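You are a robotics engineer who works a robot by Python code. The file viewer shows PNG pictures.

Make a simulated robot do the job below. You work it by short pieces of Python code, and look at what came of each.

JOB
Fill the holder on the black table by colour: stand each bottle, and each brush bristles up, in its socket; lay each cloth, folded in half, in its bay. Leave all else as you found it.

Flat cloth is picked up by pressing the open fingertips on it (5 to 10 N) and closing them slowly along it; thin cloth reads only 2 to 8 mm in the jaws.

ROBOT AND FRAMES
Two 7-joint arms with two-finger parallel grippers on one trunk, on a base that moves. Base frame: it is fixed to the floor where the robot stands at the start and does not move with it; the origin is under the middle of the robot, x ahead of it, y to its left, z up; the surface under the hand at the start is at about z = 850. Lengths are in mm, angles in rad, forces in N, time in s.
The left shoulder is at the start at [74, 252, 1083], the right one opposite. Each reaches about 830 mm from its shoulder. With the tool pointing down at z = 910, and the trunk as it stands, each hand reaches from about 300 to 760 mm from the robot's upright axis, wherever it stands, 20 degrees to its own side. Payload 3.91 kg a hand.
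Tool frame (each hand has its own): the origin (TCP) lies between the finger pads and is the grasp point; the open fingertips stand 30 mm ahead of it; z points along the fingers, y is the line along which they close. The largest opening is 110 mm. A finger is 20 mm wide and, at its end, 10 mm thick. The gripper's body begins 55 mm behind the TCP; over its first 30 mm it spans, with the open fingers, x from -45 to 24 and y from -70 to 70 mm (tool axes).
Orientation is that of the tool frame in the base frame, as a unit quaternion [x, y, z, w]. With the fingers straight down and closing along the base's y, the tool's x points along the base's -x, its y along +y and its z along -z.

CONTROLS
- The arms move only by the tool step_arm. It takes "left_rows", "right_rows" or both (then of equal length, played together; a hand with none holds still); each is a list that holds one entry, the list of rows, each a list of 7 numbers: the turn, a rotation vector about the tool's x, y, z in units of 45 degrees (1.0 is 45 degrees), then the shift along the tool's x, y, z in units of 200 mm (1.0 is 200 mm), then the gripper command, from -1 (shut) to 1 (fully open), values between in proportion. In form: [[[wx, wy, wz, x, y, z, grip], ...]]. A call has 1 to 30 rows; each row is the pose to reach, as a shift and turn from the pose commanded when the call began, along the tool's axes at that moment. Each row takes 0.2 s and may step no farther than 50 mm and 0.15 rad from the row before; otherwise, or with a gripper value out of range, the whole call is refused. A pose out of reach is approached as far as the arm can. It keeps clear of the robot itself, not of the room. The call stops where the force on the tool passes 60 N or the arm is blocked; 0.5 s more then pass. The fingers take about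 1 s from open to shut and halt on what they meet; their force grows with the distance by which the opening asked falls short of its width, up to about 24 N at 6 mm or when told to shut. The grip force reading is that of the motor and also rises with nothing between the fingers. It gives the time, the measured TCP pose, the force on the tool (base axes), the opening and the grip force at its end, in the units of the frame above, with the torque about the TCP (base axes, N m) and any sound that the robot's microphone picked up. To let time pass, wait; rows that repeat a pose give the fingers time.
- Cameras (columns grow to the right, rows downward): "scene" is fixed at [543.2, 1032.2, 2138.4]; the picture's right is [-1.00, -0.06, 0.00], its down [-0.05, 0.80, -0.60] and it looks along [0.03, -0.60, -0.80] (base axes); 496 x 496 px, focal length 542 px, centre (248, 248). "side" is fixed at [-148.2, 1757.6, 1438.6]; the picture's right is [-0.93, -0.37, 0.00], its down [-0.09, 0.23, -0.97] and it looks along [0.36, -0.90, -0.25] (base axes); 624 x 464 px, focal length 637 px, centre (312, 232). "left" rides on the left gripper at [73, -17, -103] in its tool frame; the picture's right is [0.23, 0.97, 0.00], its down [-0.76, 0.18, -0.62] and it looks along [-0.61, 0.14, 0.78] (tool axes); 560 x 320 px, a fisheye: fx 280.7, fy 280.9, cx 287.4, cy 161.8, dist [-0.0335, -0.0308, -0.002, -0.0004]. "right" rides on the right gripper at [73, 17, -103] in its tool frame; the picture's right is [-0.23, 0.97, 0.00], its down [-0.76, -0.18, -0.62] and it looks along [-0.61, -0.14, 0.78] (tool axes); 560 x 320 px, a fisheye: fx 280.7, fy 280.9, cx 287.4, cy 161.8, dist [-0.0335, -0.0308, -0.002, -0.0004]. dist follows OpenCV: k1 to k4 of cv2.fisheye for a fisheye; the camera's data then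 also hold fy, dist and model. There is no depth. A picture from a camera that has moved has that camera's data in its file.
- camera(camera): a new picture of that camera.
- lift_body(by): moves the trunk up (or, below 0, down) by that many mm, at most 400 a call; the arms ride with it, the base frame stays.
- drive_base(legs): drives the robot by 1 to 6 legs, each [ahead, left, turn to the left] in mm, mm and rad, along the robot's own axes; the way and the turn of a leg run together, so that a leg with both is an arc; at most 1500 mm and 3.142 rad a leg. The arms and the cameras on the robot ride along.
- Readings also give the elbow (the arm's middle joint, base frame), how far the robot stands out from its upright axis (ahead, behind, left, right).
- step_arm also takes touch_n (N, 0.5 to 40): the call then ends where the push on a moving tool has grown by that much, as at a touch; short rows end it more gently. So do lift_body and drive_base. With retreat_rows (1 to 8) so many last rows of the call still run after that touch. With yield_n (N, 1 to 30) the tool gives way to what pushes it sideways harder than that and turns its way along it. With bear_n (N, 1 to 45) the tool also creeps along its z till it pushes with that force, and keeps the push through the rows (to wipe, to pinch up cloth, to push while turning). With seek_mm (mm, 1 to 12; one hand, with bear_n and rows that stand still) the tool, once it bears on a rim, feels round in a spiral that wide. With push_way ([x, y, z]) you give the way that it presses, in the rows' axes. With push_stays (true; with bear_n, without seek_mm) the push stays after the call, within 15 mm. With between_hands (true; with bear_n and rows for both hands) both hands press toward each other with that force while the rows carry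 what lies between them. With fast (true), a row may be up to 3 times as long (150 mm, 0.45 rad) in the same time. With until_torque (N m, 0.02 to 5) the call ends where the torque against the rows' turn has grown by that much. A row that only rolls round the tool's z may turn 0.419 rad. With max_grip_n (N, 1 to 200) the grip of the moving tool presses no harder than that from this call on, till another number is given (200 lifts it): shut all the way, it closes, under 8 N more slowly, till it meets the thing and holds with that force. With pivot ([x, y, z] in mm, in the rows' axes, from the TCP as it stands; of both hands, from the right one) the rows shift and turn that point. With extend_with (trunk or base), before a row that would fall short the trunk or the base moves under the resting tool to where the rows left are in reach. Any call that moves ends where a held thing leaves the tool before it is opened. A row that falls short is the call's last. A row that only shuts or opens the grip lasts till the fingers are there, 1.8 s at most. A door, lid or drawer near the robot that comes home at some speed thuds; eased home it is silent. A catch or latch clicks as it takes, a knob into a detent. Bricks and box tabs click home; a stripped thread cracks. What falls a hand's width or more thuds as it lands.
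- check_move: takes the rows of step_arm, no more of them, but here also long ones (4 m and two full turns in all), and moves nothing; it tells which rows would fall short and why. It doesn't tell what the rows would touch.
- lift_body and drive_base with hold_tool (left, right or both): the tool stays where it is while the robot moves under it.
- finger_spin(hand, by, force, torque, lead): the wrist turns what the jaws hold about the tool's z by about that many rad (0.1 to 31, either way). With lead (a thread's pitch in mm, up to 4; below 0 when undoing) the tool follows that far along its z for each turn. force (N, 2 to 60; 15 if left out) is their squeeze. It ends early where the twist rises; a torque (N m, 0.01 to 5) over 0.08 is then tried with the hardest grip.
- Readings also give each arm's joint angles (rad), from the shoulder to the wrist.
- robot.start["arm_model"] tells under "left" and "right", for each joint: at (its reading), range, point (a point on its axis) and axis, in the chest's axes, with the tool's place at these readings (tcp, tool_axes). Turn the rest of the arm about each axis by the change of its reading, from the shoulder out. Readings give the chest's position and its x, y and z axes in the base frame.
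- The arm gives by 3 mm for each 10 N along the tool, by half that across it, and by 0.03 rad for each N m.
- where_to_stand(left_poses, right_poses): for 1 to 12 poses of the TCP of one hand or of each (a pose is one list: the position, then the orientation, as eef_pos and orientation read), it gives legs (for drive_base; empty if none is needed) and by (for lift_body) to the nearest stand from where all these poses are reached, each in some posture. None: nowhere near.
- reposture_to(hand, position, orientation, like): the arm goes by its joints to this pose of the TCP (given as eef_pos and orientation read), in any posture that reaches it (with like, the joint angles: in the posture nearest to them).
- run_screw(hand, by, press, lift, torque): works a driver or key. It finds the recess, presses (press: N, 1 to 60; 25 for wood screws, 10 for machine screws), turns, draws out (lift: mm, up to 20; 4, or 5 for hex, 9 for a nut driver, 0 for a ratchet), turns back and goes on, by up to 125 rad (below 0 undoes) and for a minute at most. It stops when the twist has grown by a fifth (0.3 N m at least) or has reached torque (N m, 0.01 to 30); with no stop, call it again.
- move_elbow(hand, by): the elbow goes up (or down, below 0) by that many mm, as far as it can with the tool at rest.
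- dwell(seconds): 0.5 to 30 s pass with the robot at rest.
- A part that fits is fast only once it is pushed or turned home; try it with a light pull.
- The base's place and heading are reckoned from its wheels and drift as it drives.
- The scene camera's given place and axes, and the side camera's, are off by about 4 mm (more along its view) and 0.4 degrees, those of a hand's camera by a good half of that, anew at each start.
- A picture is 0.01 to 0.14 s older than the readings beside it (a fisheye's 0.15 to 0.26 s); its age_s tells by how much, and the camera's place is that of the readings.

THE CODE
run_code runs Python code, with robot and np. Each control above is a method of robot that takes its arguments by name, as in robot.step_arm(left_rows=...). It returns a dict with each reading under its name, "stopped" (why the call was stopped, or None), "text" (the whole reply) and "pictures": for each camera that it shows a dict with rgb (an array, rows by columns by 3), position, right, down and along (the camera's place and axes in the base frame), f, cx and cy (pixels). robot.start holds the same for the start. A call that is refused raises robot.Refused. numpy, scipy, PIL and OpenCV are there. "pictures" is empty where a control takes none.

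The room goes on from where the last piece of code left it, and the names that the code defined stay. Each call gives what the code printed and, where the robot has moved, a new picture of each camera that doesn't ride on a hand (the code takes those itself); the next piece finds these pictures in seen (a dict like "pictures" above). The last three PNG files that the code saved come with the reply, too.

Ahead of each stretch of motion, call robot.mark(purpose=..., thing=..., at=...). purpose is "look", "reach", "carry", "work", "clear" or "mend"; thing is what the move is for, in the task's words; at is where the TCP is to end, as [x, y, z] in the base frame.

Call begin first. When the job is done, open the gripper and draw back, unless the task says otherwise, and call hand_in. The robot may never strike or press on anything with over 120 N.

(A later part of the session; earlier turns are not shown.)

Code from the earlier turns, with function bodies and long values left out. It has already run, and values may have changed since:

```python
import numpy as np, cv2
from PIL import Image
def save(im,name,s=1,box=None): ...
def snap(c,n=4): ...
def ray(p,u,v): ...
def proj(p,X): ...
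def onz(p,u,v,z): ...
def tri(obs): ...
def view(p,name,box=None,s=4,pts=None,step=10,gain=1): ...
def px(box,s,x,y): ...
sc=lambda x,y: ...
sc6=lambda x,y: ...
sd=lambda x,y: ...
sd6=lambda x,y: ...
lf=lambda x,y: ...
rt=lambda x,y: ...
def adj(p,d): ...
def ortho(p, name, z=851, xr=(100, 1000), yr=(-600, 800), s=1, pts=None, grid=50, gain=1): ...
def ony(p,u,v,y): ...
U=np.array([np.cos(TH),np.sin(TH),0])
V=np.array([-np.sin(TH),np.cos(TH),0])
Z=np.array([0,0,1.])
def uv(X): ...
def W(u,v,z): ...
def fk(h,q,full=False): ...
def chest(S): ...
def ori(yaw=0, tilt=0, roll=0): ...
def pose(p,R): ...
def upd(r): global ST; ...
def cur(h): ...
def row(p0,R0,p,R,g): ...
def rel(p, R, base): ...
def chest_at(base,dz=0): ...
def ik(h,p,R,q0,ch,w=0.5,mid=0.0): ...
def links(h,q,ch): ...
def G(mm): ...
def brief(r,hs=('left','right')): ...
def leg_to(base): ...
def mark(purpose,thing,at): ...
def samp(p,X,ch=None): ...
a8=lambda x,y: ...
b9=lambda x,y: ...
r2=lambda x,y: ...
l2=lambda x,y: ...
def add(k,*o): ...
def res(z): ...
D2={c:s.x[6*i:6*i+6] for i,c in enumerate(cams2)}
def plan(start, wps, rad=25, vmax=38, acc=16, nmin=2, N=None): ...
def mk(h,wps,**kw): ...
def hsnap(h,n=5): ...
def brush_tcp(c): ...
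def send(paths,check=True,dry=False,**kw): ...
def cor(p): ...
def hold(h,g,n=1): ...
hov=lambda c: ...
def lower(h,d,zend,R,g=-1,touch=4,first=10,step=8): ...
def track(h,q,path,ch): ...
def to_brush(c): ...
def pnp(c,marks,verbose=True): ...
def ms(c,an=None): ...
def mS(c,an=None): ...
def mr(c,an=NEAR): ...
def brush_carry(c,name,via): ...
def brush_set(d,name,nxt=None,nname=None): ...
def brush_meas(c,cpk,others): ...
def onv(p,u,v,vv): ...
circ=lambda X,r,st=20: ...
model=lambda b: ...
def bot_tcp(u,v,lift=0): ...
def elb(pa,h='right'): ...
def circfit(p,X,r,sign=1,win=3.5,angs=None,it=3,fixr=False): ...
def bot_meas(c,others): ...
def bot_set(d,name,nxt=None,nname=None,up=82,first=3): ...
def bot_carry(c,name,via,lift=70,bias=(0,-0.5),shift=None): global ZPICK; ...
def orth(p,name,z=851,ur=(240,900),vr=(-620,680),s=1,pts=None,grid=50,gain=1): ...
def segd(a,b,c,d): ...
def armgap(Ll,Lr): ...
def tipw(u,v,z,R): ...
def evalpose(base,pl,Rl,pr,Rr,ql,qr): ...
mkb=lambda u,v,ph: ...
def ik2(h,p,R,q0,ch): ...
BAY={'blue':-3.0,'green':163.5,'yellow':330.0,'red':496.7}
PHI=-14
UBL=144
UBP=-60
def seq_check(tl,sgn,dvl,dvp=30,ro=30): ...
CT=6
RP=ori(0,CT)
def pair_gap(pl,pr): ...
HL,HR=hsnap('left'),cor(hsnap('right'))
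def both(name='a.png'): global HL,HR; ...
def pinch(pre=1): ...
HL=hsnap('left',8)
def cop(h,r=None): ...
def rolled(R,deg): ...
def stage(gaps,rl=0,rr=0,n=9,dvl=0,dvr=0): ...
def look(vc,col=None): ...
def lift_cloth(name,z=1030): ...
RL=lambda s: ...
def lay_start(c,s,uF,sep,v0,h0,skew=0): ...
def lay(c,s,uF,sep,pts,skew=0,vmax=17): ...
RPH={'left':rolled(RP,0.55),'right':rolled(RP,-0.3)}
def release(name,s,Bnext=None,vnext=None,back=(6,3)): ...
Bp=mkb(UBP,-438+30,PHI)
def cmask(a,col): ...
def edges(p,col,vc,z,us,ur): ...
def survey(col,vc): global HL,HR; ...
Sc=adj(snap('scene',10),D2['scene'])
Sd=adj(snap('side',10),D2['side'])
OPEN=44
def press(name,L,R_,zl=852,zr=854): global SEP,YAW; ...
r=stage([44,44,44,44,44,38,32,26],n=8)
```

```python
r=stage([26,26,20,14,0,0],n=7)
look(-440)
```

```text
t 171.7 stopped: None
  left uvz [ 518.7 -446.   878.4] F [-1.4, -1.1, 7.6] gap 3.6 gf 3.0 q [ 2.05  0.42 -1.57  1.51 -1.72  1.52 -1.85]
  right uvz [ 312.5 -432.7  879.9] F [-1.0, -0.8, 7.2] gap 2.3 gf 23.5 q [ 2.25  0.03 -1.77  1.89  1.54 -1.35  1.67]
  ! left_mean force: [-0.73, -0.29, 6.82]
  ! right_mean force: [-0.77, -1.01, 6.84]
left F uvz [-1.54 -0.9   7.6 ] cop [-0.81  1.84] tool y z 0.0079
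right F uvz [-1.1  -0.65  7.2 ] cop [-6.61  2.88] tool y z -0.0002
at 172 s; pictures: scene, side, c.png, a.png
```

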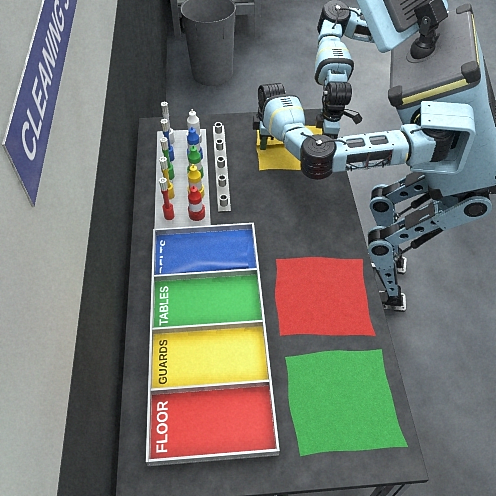

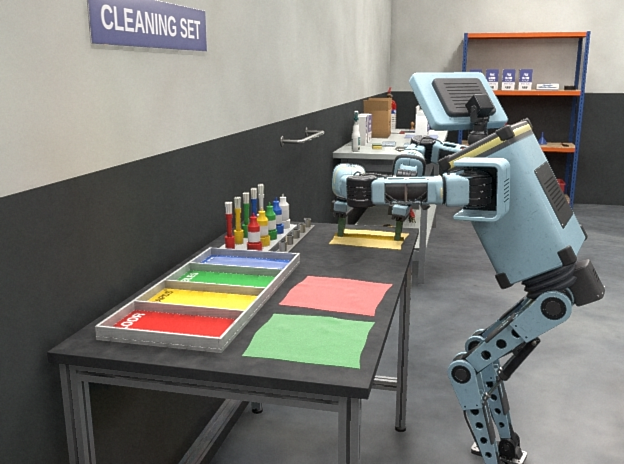

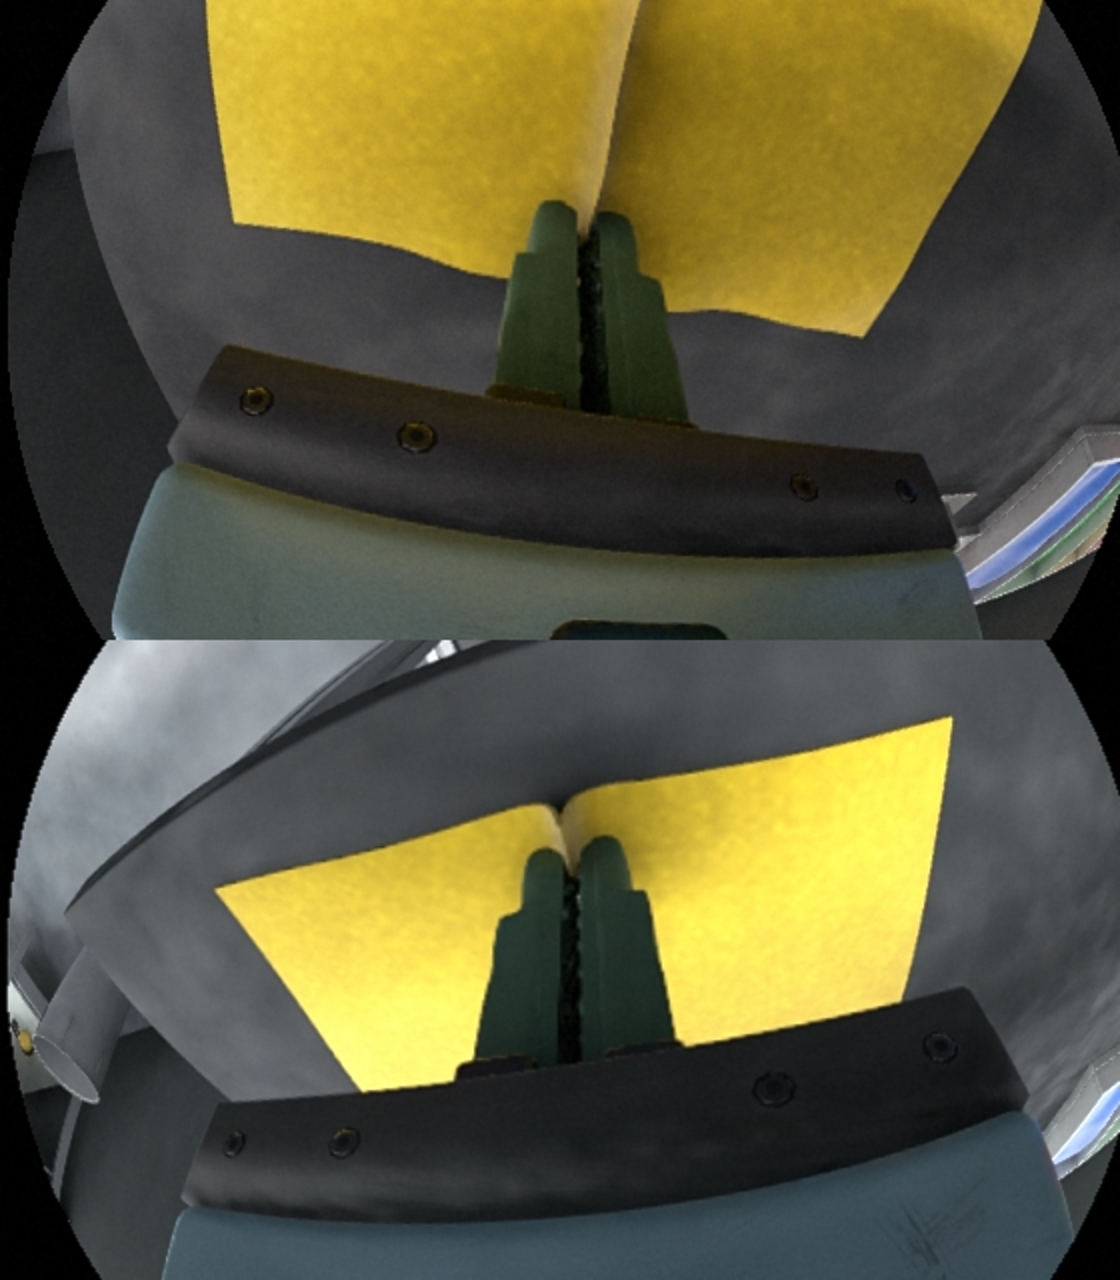

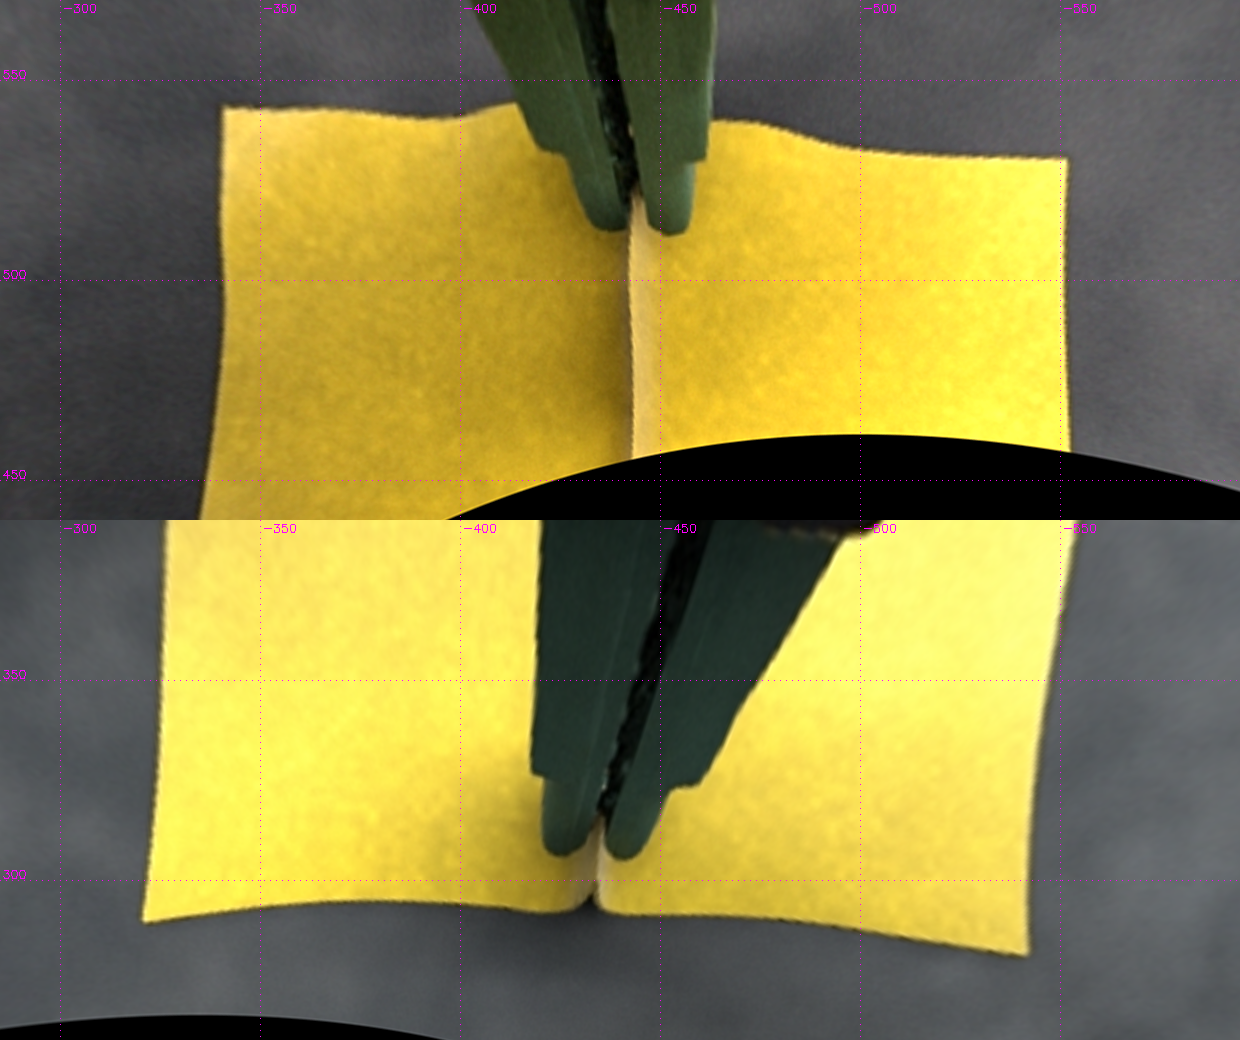

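```python
r=send({h:[(cur(h)[0]+Z*3,cur(h)[1],-1)]*2 for h in('left','right')},check=False,max_grip_n=20)
```

```text
t 172.5 stopped: None
  left uvz [ 518.9 -446.   878.5] F [-1.2, -1.4, 2.1] gap 2.5 gf 24.2 q [ 2.05  0.42 -1.57  1.51 -1.72  1.52 -1.85]
  right uvz [ 313.  -432.8  880.5] F [-0.2, -0.3, 0.5] gap 2.3 gf 24.2 q [ 2.25  0.03 -1.77  1.89  1.54 -1.35  1.67]
at 172 s; pictures: scene, side
```

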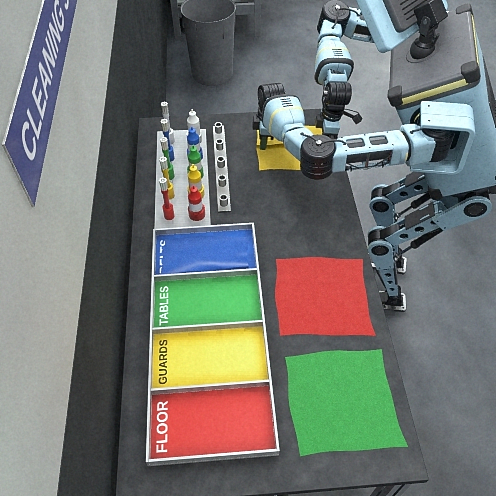

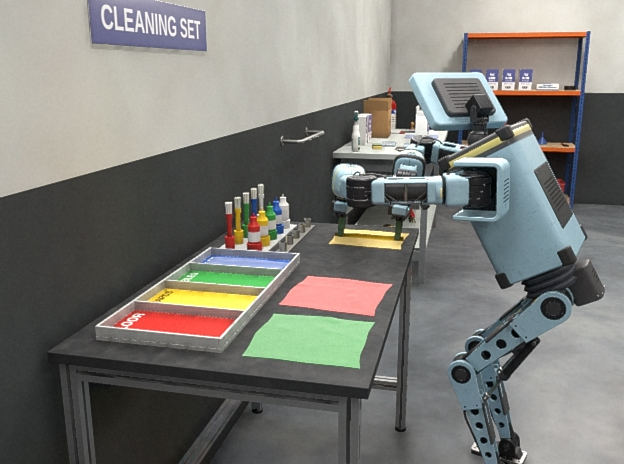

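```python
def lift_cloth(name,z=1055):
    a,Ra=cur('left'); b,Rb=cur('right'); m=(uv(a)+uv(b))/2; half=np.linalg.norm((a-b)[:2])/2-0.8
    ta=W(m[0]+half,m[1],z-2); tb=W(m[0]-half,m[1],z)
    mark('carry',name,tb)
    pl=mk('left',[(a+Z*70-U*0.8,Ra,-1,30),(ta,RP,-1)],vmax=28,acc=9); pr=mk('right',[(b+Z*70+U*0.8,Rb,-1,30),(tb,RP,-1)],N=len(pl),vmax=28,acc=9)
    return send({'left':pl,'right':pr})
r=lift_cloth('yellow cloth')
both('a.png')
Sd=adj(snap('side',6),D2['side']); view(Sd,'b.png',(310,160,440,260),8)
```

```text
t 174.9 stopped: None
  left uvz [ 518.6 -439.9 1053. ] F [-0.3, 0.0, 0.0] gap 2.3 gf 24.4 q [ 2.3   0.39 -1.42  1.42 -1.52  1.8  -1.85]
  right uvz [ 313.8 -439.1 1055.6] F [0.0, -0.2, -0.3] gap 2.3 gf 24.5 q [ 2.48  0.08 -1.47  1.8   1.87 -1.6   1.48]
at 175 s; pictures: scene, side, a.png, b.png
```

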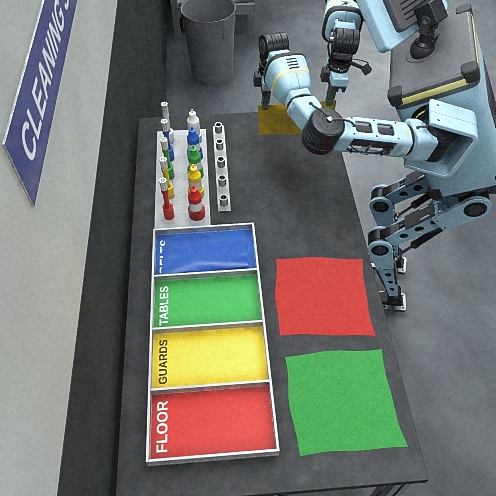

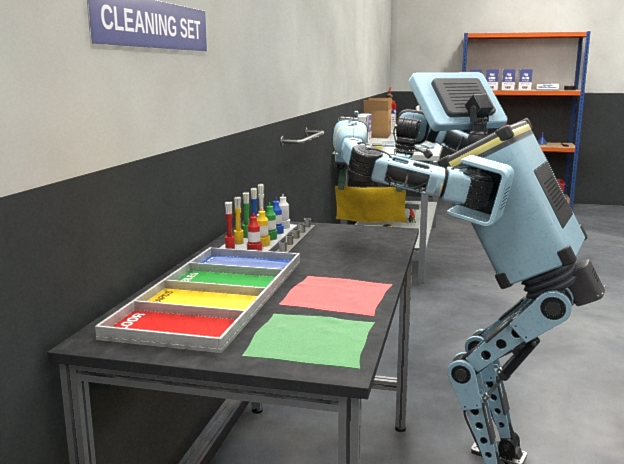

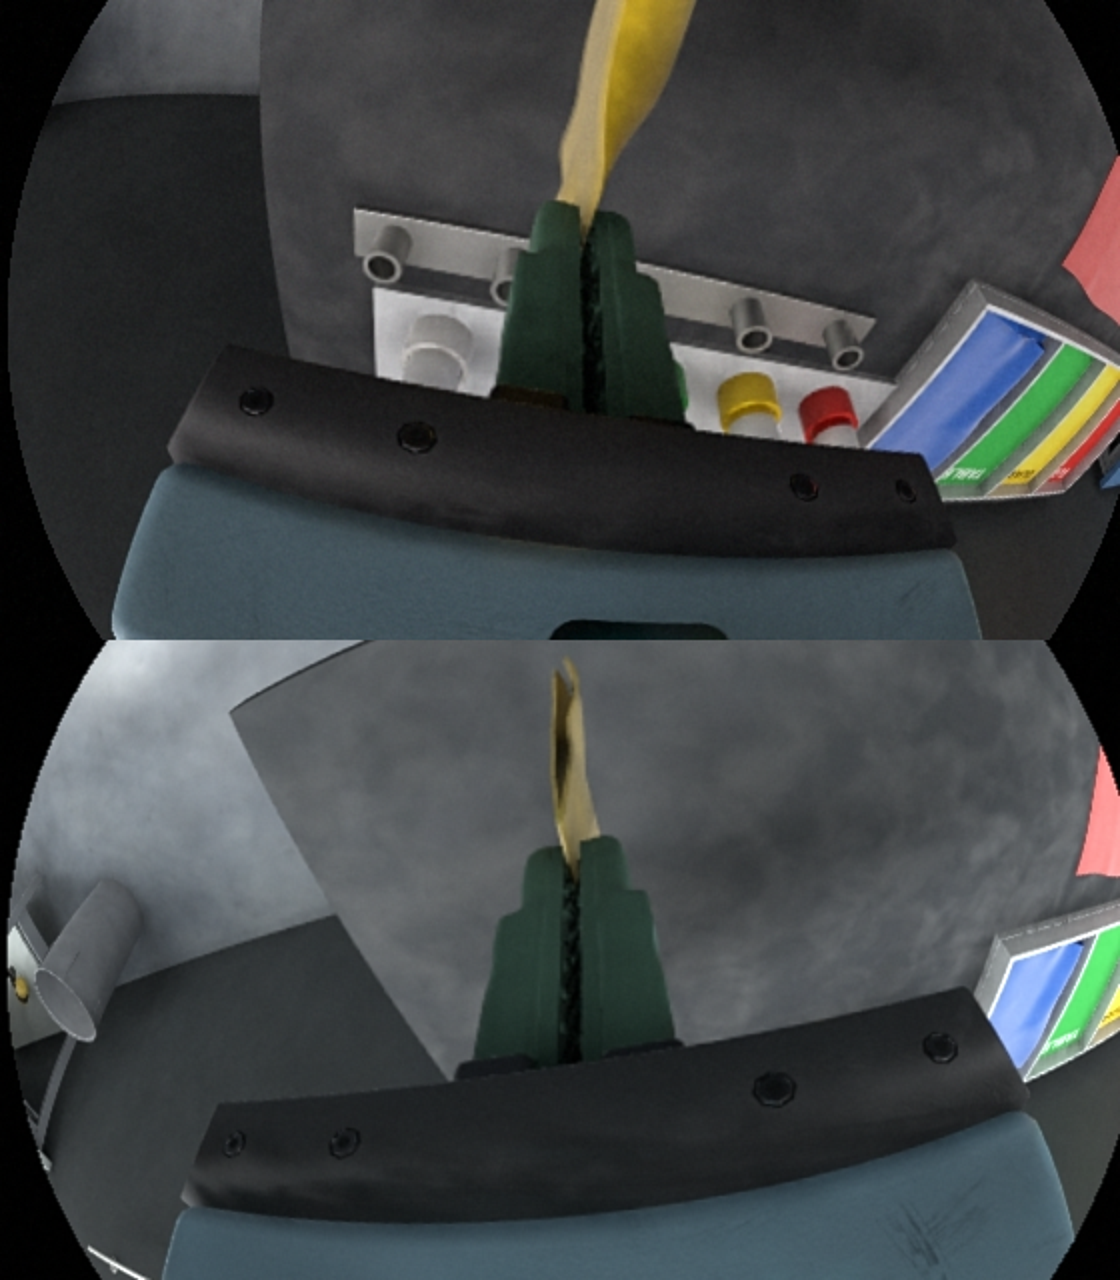

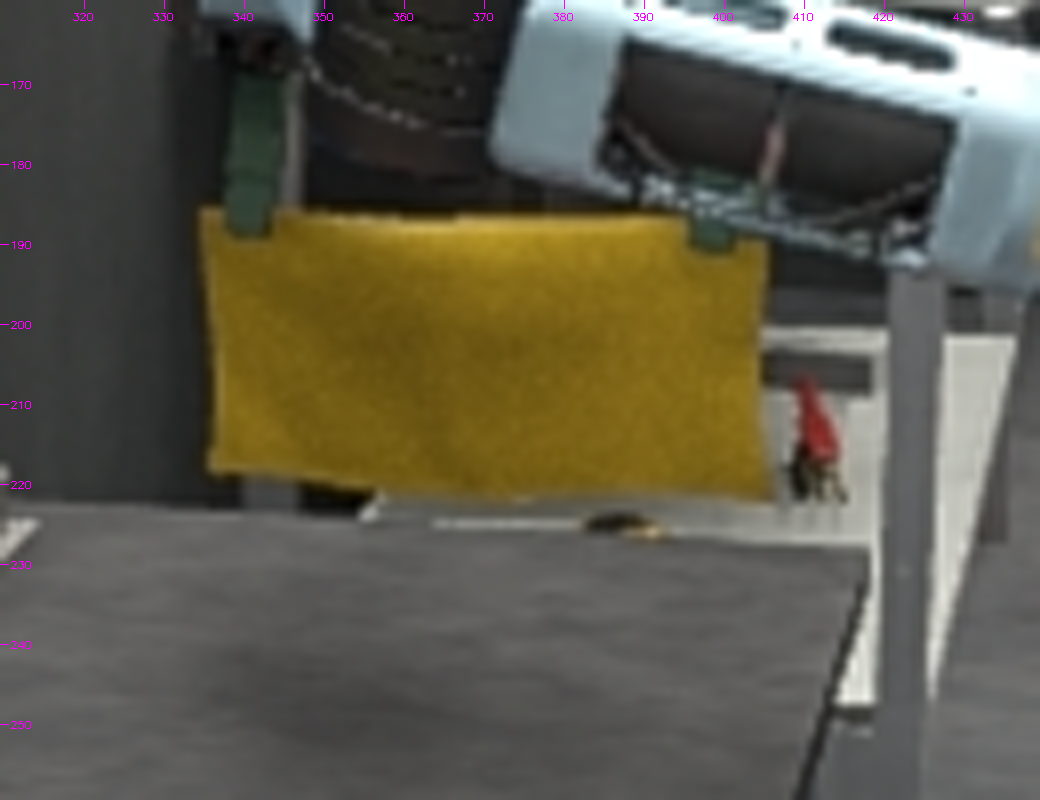

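```python
def to_bay(name,col,s,dv):
    Bl=mkb(UBL,BAY[col]+dv,PHI)
    mark('carry',name,tipw(632,BAY[col]+s*42,875,RL(s)))
    r=upd(robot.drive_base(legs=[leg_to(Bl)])); brief(r); print(r['robot x, y, heading'],Bl)
    global HL,HR
    HL,HR=hsnap('left'),cor(hsnap('right')); c=BAY[col]
    orth(HL,'a.png',z=878,ur=(740,900),vr=(c-200,c+130),s=4,gain=1.4); orth(HR,'t.png',z=883,ur=(560,700),vr=(c-200,c+130),s=4)
    im=np.vstack([np.array(Image.open('a.png')),np.array(Image.open('t.png'))]); Image.fromarray(im).save('a.png')
    import os; os.remove('t.png')
to_bay('yellow cloth','yellow',-1,-80)
```

```text
t 181.9 stopped: None
  left uvz [ 734.   221.7 1052.6] F [-0.2, 0.0, 0.1] gap 2.3 gf 24.0 q [ 2.3   0.39 -1.42  1.42 -1.52  1.8  -1.85]
  right uvz [ 529.   221.1 1055.4] F [-0.4, -0.1, 0.4] gap 2.3 gf 24.0 q [ 2.48  0.08 -1.47  1.8   1.87 -1.6   1.48]
[114.3, 267.5, -0.11] [108.13 267.48  -0.11]
at 183 s; pictures: scene, side, a.png
```

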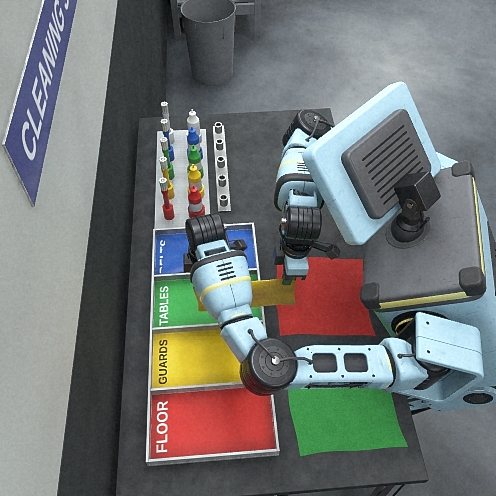

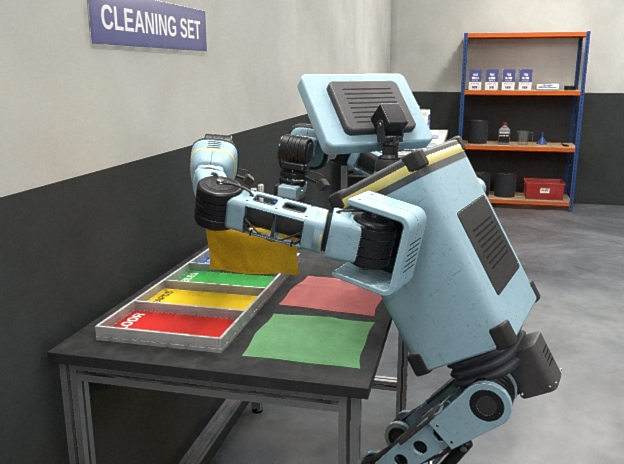

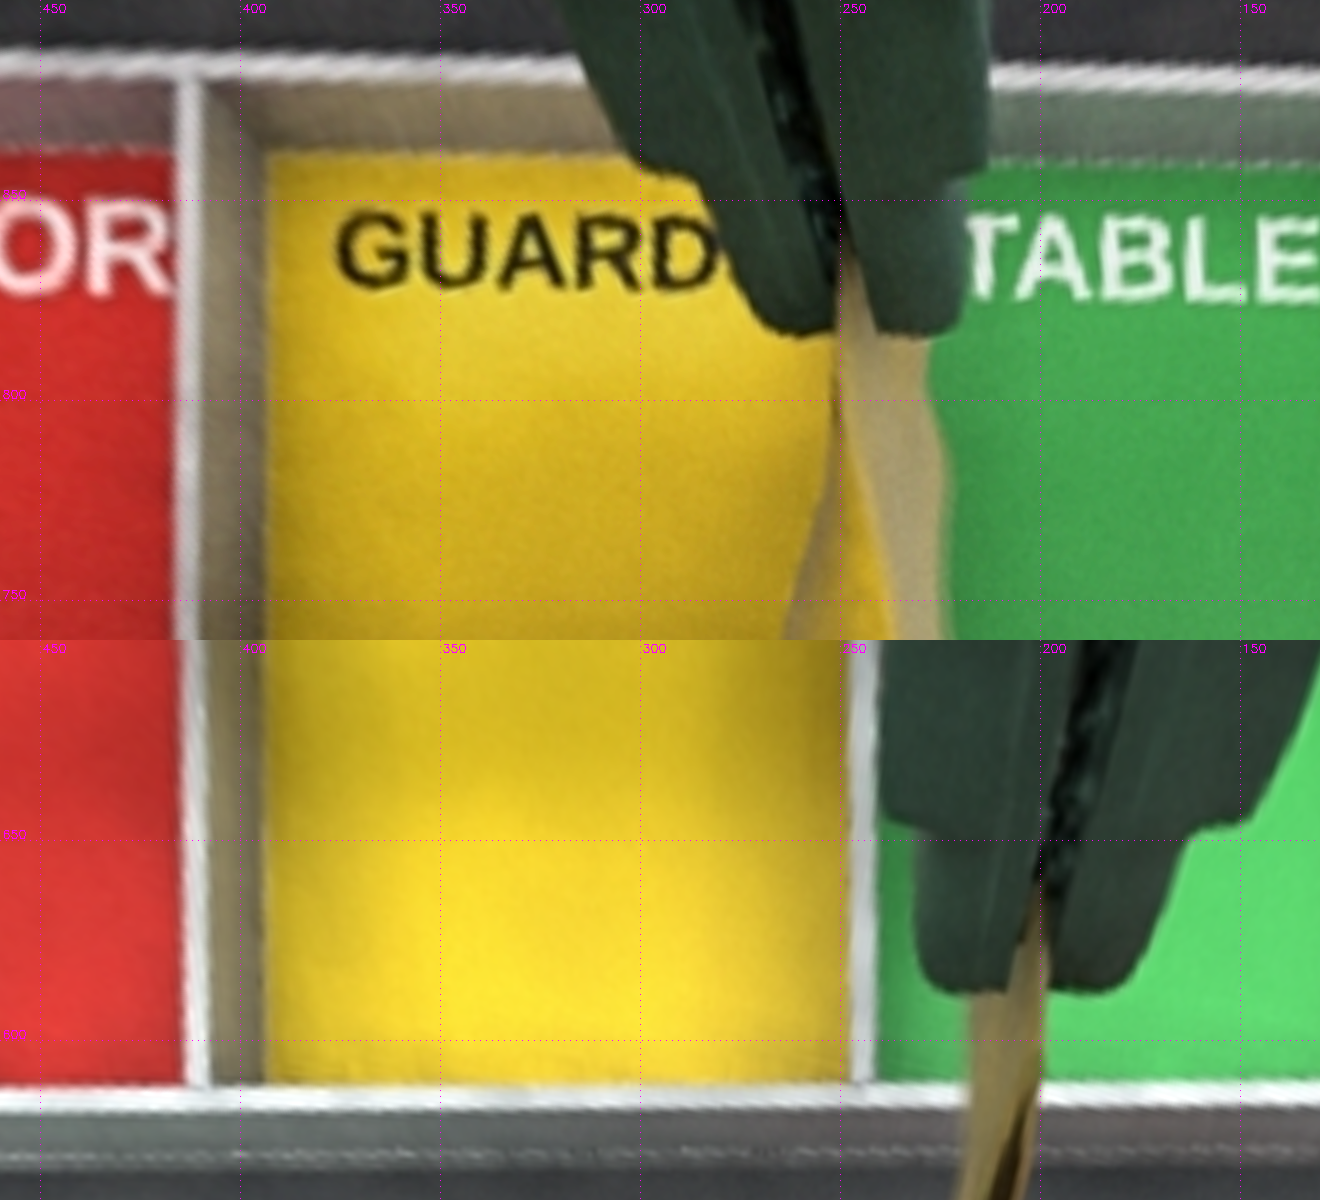

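```python
cY=328.5
r=lay_start(cY,-1,839.5,204.6,-54,126)
both('b.png')
mark('work','yellow cloth',tipw(635,cY-45,875,RL(-1)))
r=lay(cY,-1,839.5,204.6,[(-43,106),(-22,83),(1,60),(24,37),(45,17)])
both('a.png')
def bayview(c,name='c.png'):
    orth(HL,name,z=857,ur=(760,900),vr=(c-130,c+130),s=4,gain=1.4); orth(HR,'t.png',z=861,ur=(570,720),vr=(c-130,c+130),s=4)
    im=np.vstack([np.array(Image.open(name)),np.array(Image.open('t.png'))]); Image.fromarray(im).save(name)
    import os; os.remove('t.png')
bayview(cY)
```

```text
gap 130 elbow z 1154 1131 end [ 2.31  0.4  -1.72  1.09 -1.79  1.94 -2.32] [ 2.21 -0.16 -1.44  1.33  1.71 -1.17  1.28]
t 185.9 stopped: None
  left uvz [ 835.9  368.1 1005.8] F [-0.3, 0.1, 0.2] gap 2.3 gf 23.8 q [ 2.43  0.37 -1.96  1.1  -1.59  1.82 -2.3 ]
  right uvz [ 632.6  367.7 1009.8] F [0.5, 0.0, 0.0] gap 2.3 gf 24.0 q [ 2.21 -0.16 -1.44  1.33  1.71 -1.17  1.28]
gap 135 elbow z 1112 1069 end [ 2.2   0.07 -1.98  0.76 -1.62  1.71 -2.27] [ 2.03  0.13 -1.57  1.6   1.59 -1.03  1.22]
t 189.4 stopped: None
  left uvz [836.9 268.6 897.5] F [0.0, 0.4, 0.1] gap 2.3 gf 23.8 q [ 2.19  0.07 -1.97  0.77 -1.63  1.72 -2.27]
  right uvz [631.4 268.9 900.6] F [0.3, -0.4, 0.1] gap 2.3 gf 23.6 q [ 2.02  0.13 -1.56  1.6   1.58 -1.04  1.22]
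at 189 s; pictures: scene, side, b.png, a.png, c.png
```

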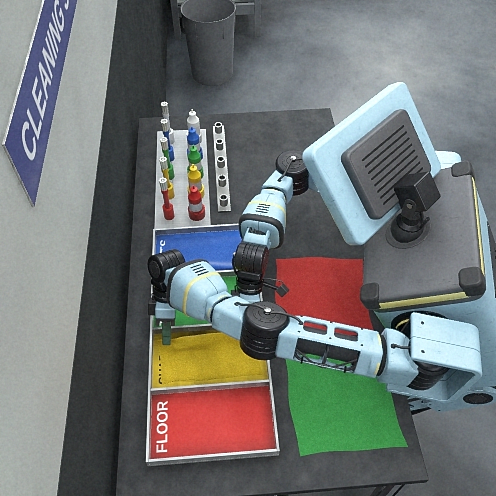

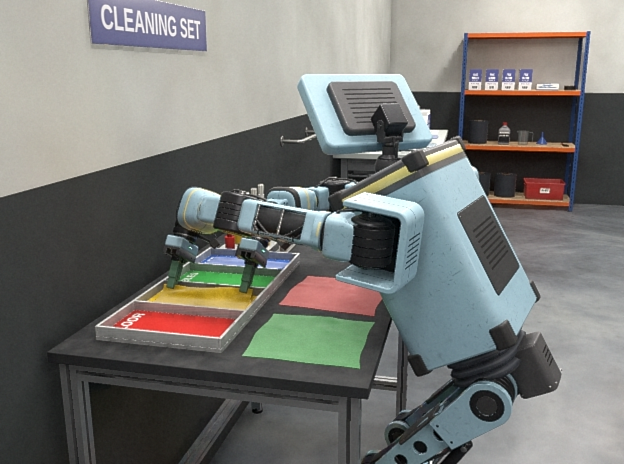

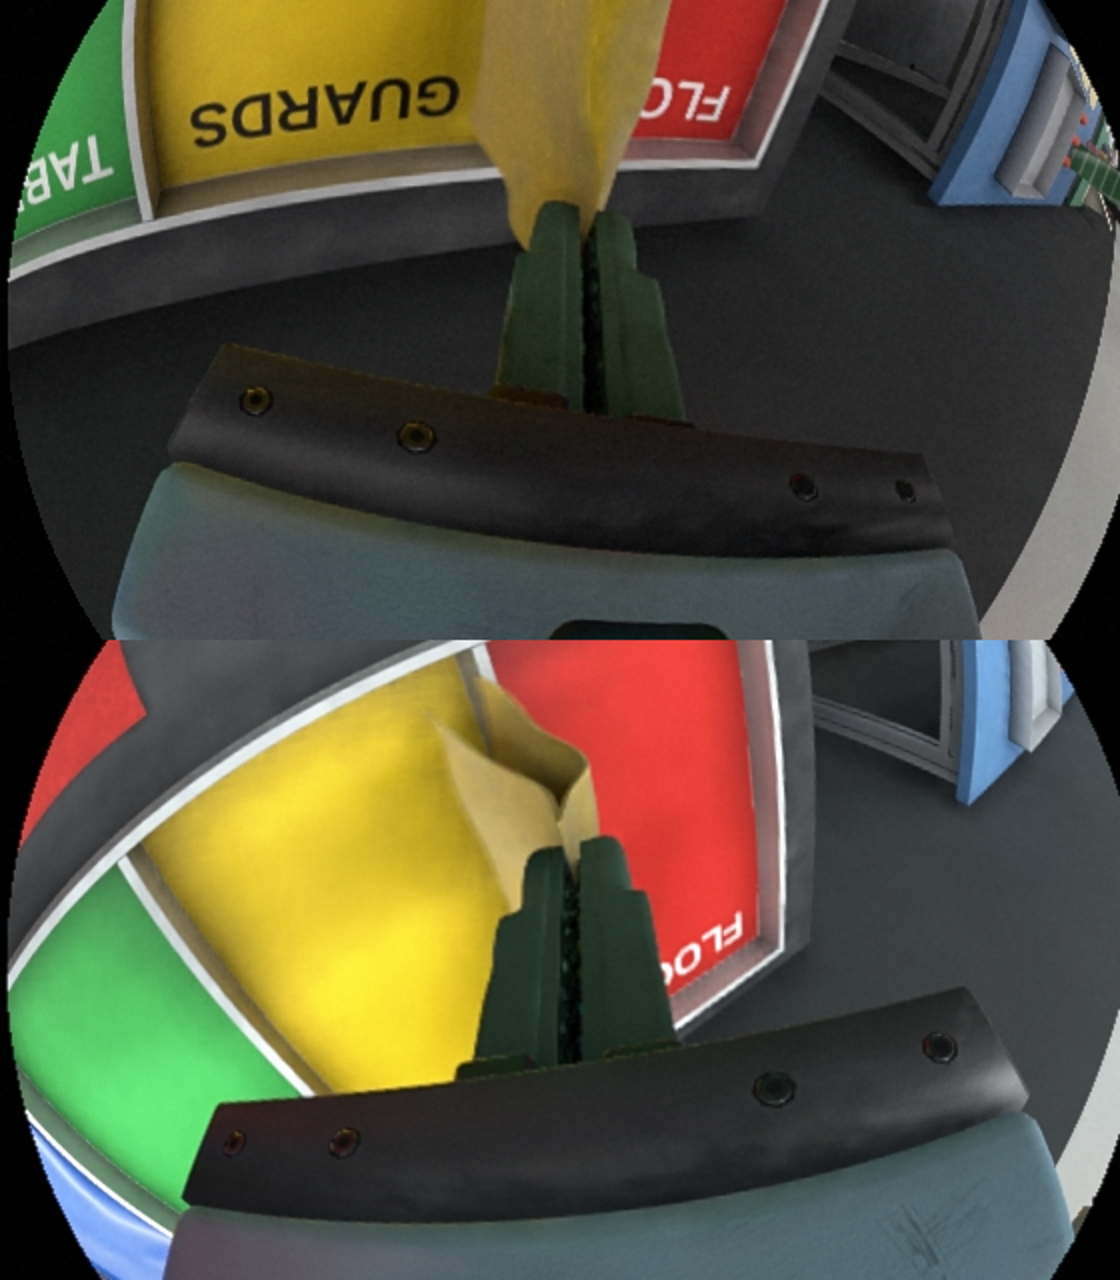

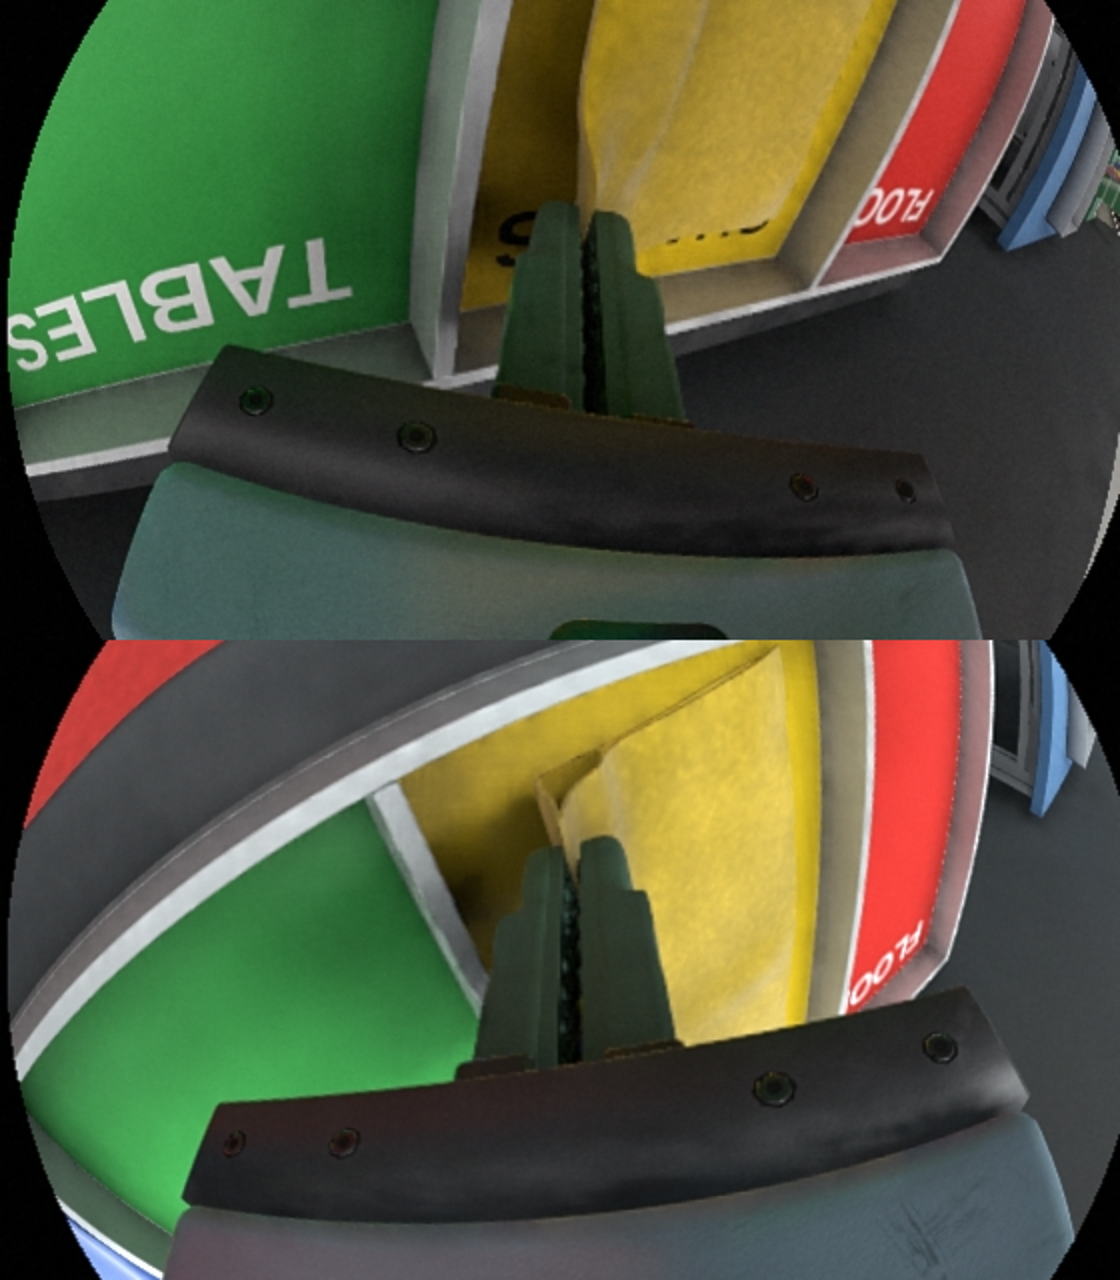

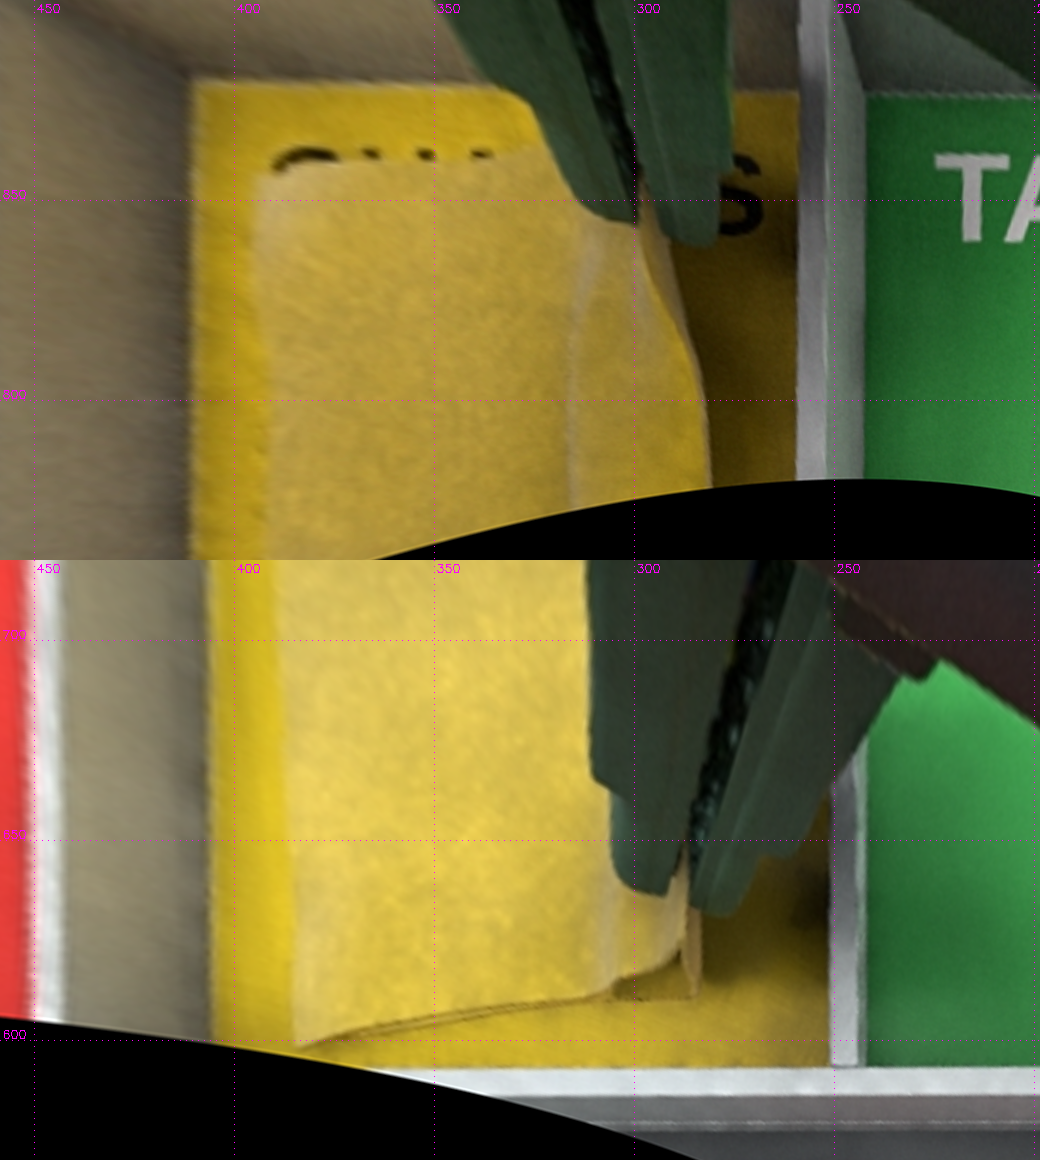

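```python
Bp=mkb(UBP,463+30,PHI)
r=release('yellow cloth',-1,Bp,463,back=(3,3))
mark('reach','green cloth',tipw(311,463,851,RP))
r=upd(robot.drive_base(legs=[leg_to(Bp)])); brief(r); print(r['robot x, y, heading'],Bp)
survey('green',463)
Sc=adj(snap('scene',10),D2['scene']); _=orth(Sc,'b.png',z=861,ur=(560,900),vr=(-110,450),s=2.5)
```

```text
t 190.2 stopped: None
  left uvz [837.  271.1 900.8] F [0.0, 0.0, 0.0] gap 18.5 gf 0.1 q [ 2.2   0.08 -1.97  0.78 -1.62  1.72 -2.26]
  right uvz [631.6 271.1 903.8] F [0.7, -0.3, 0.3] gap 18.5 gf 0.0 q [ 2.03  0.12 -1.56  1.6   1.58 -1.04  1.23]
gap 139 elbow z 1116 1071 end [ 2.35  0.42 -1.69  1.53 -1.45  1.55 -1.79] [ 2.39  0.09 -1.59  1.92  1.74 -1.49  1.58]
t 192.6 stopped: None
  left uvz [722.2 216.1 980.1] F [-0.2, 0.0, 0.1] gap 42.4 gf 0.1 q [ 2.35  0.41 -1.71  1.53 -1.44  1.54 -1.79]
  right uvz [517.8 217.7 980.4] F [0.2, -0.2, -0.1] gap 42.2 gf 0.0 q [ 2.38  0.09 -1.58  1.92  1.74 -1.49  1.58]
t 195.2 stopped: None
  left uvz [512.8 467.9 980.7] F [-0.4, 0.0, 0.1] gap 42.4 gf 0.1 q [ 2.35  0.41 -1.71  1.53 -1.44  1.54 -1.79]
  right uvz [308.1 468.  980.9] F [0.0, -0.3, -0.1] gap 42.2 gf 0.1 q [ 2.38  0.09 -1.58  1.92  1.74 -1.49  1.58]
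[-126.9, 489.7, -0.108] [-127.44  480.01   -0.11]
left
   u 520 edges 586.8 338.8 mid 462.8 w 248.0
   u 505 edges 584.2 338.2 mid 461.2 w 246.0
   u 490 edges 578.8 336.8 mid 457.8 w 242.0
right
   u 300 edges 583.2 334.2 mid 458.8 w 249.0
   u 315 edges 582.8 334.8 mid 458.8 w 248.0
   u 330 edges 582.8 334.8 mid 458.8 w 248.0
   u 360 edges 583.8 333.2 mid 458.5 w 250.5
   u 385 edges 584.8 329.8 mid 457.2 w 255.0
at 195 s; pictures: scene, side, a.png, b.png
```

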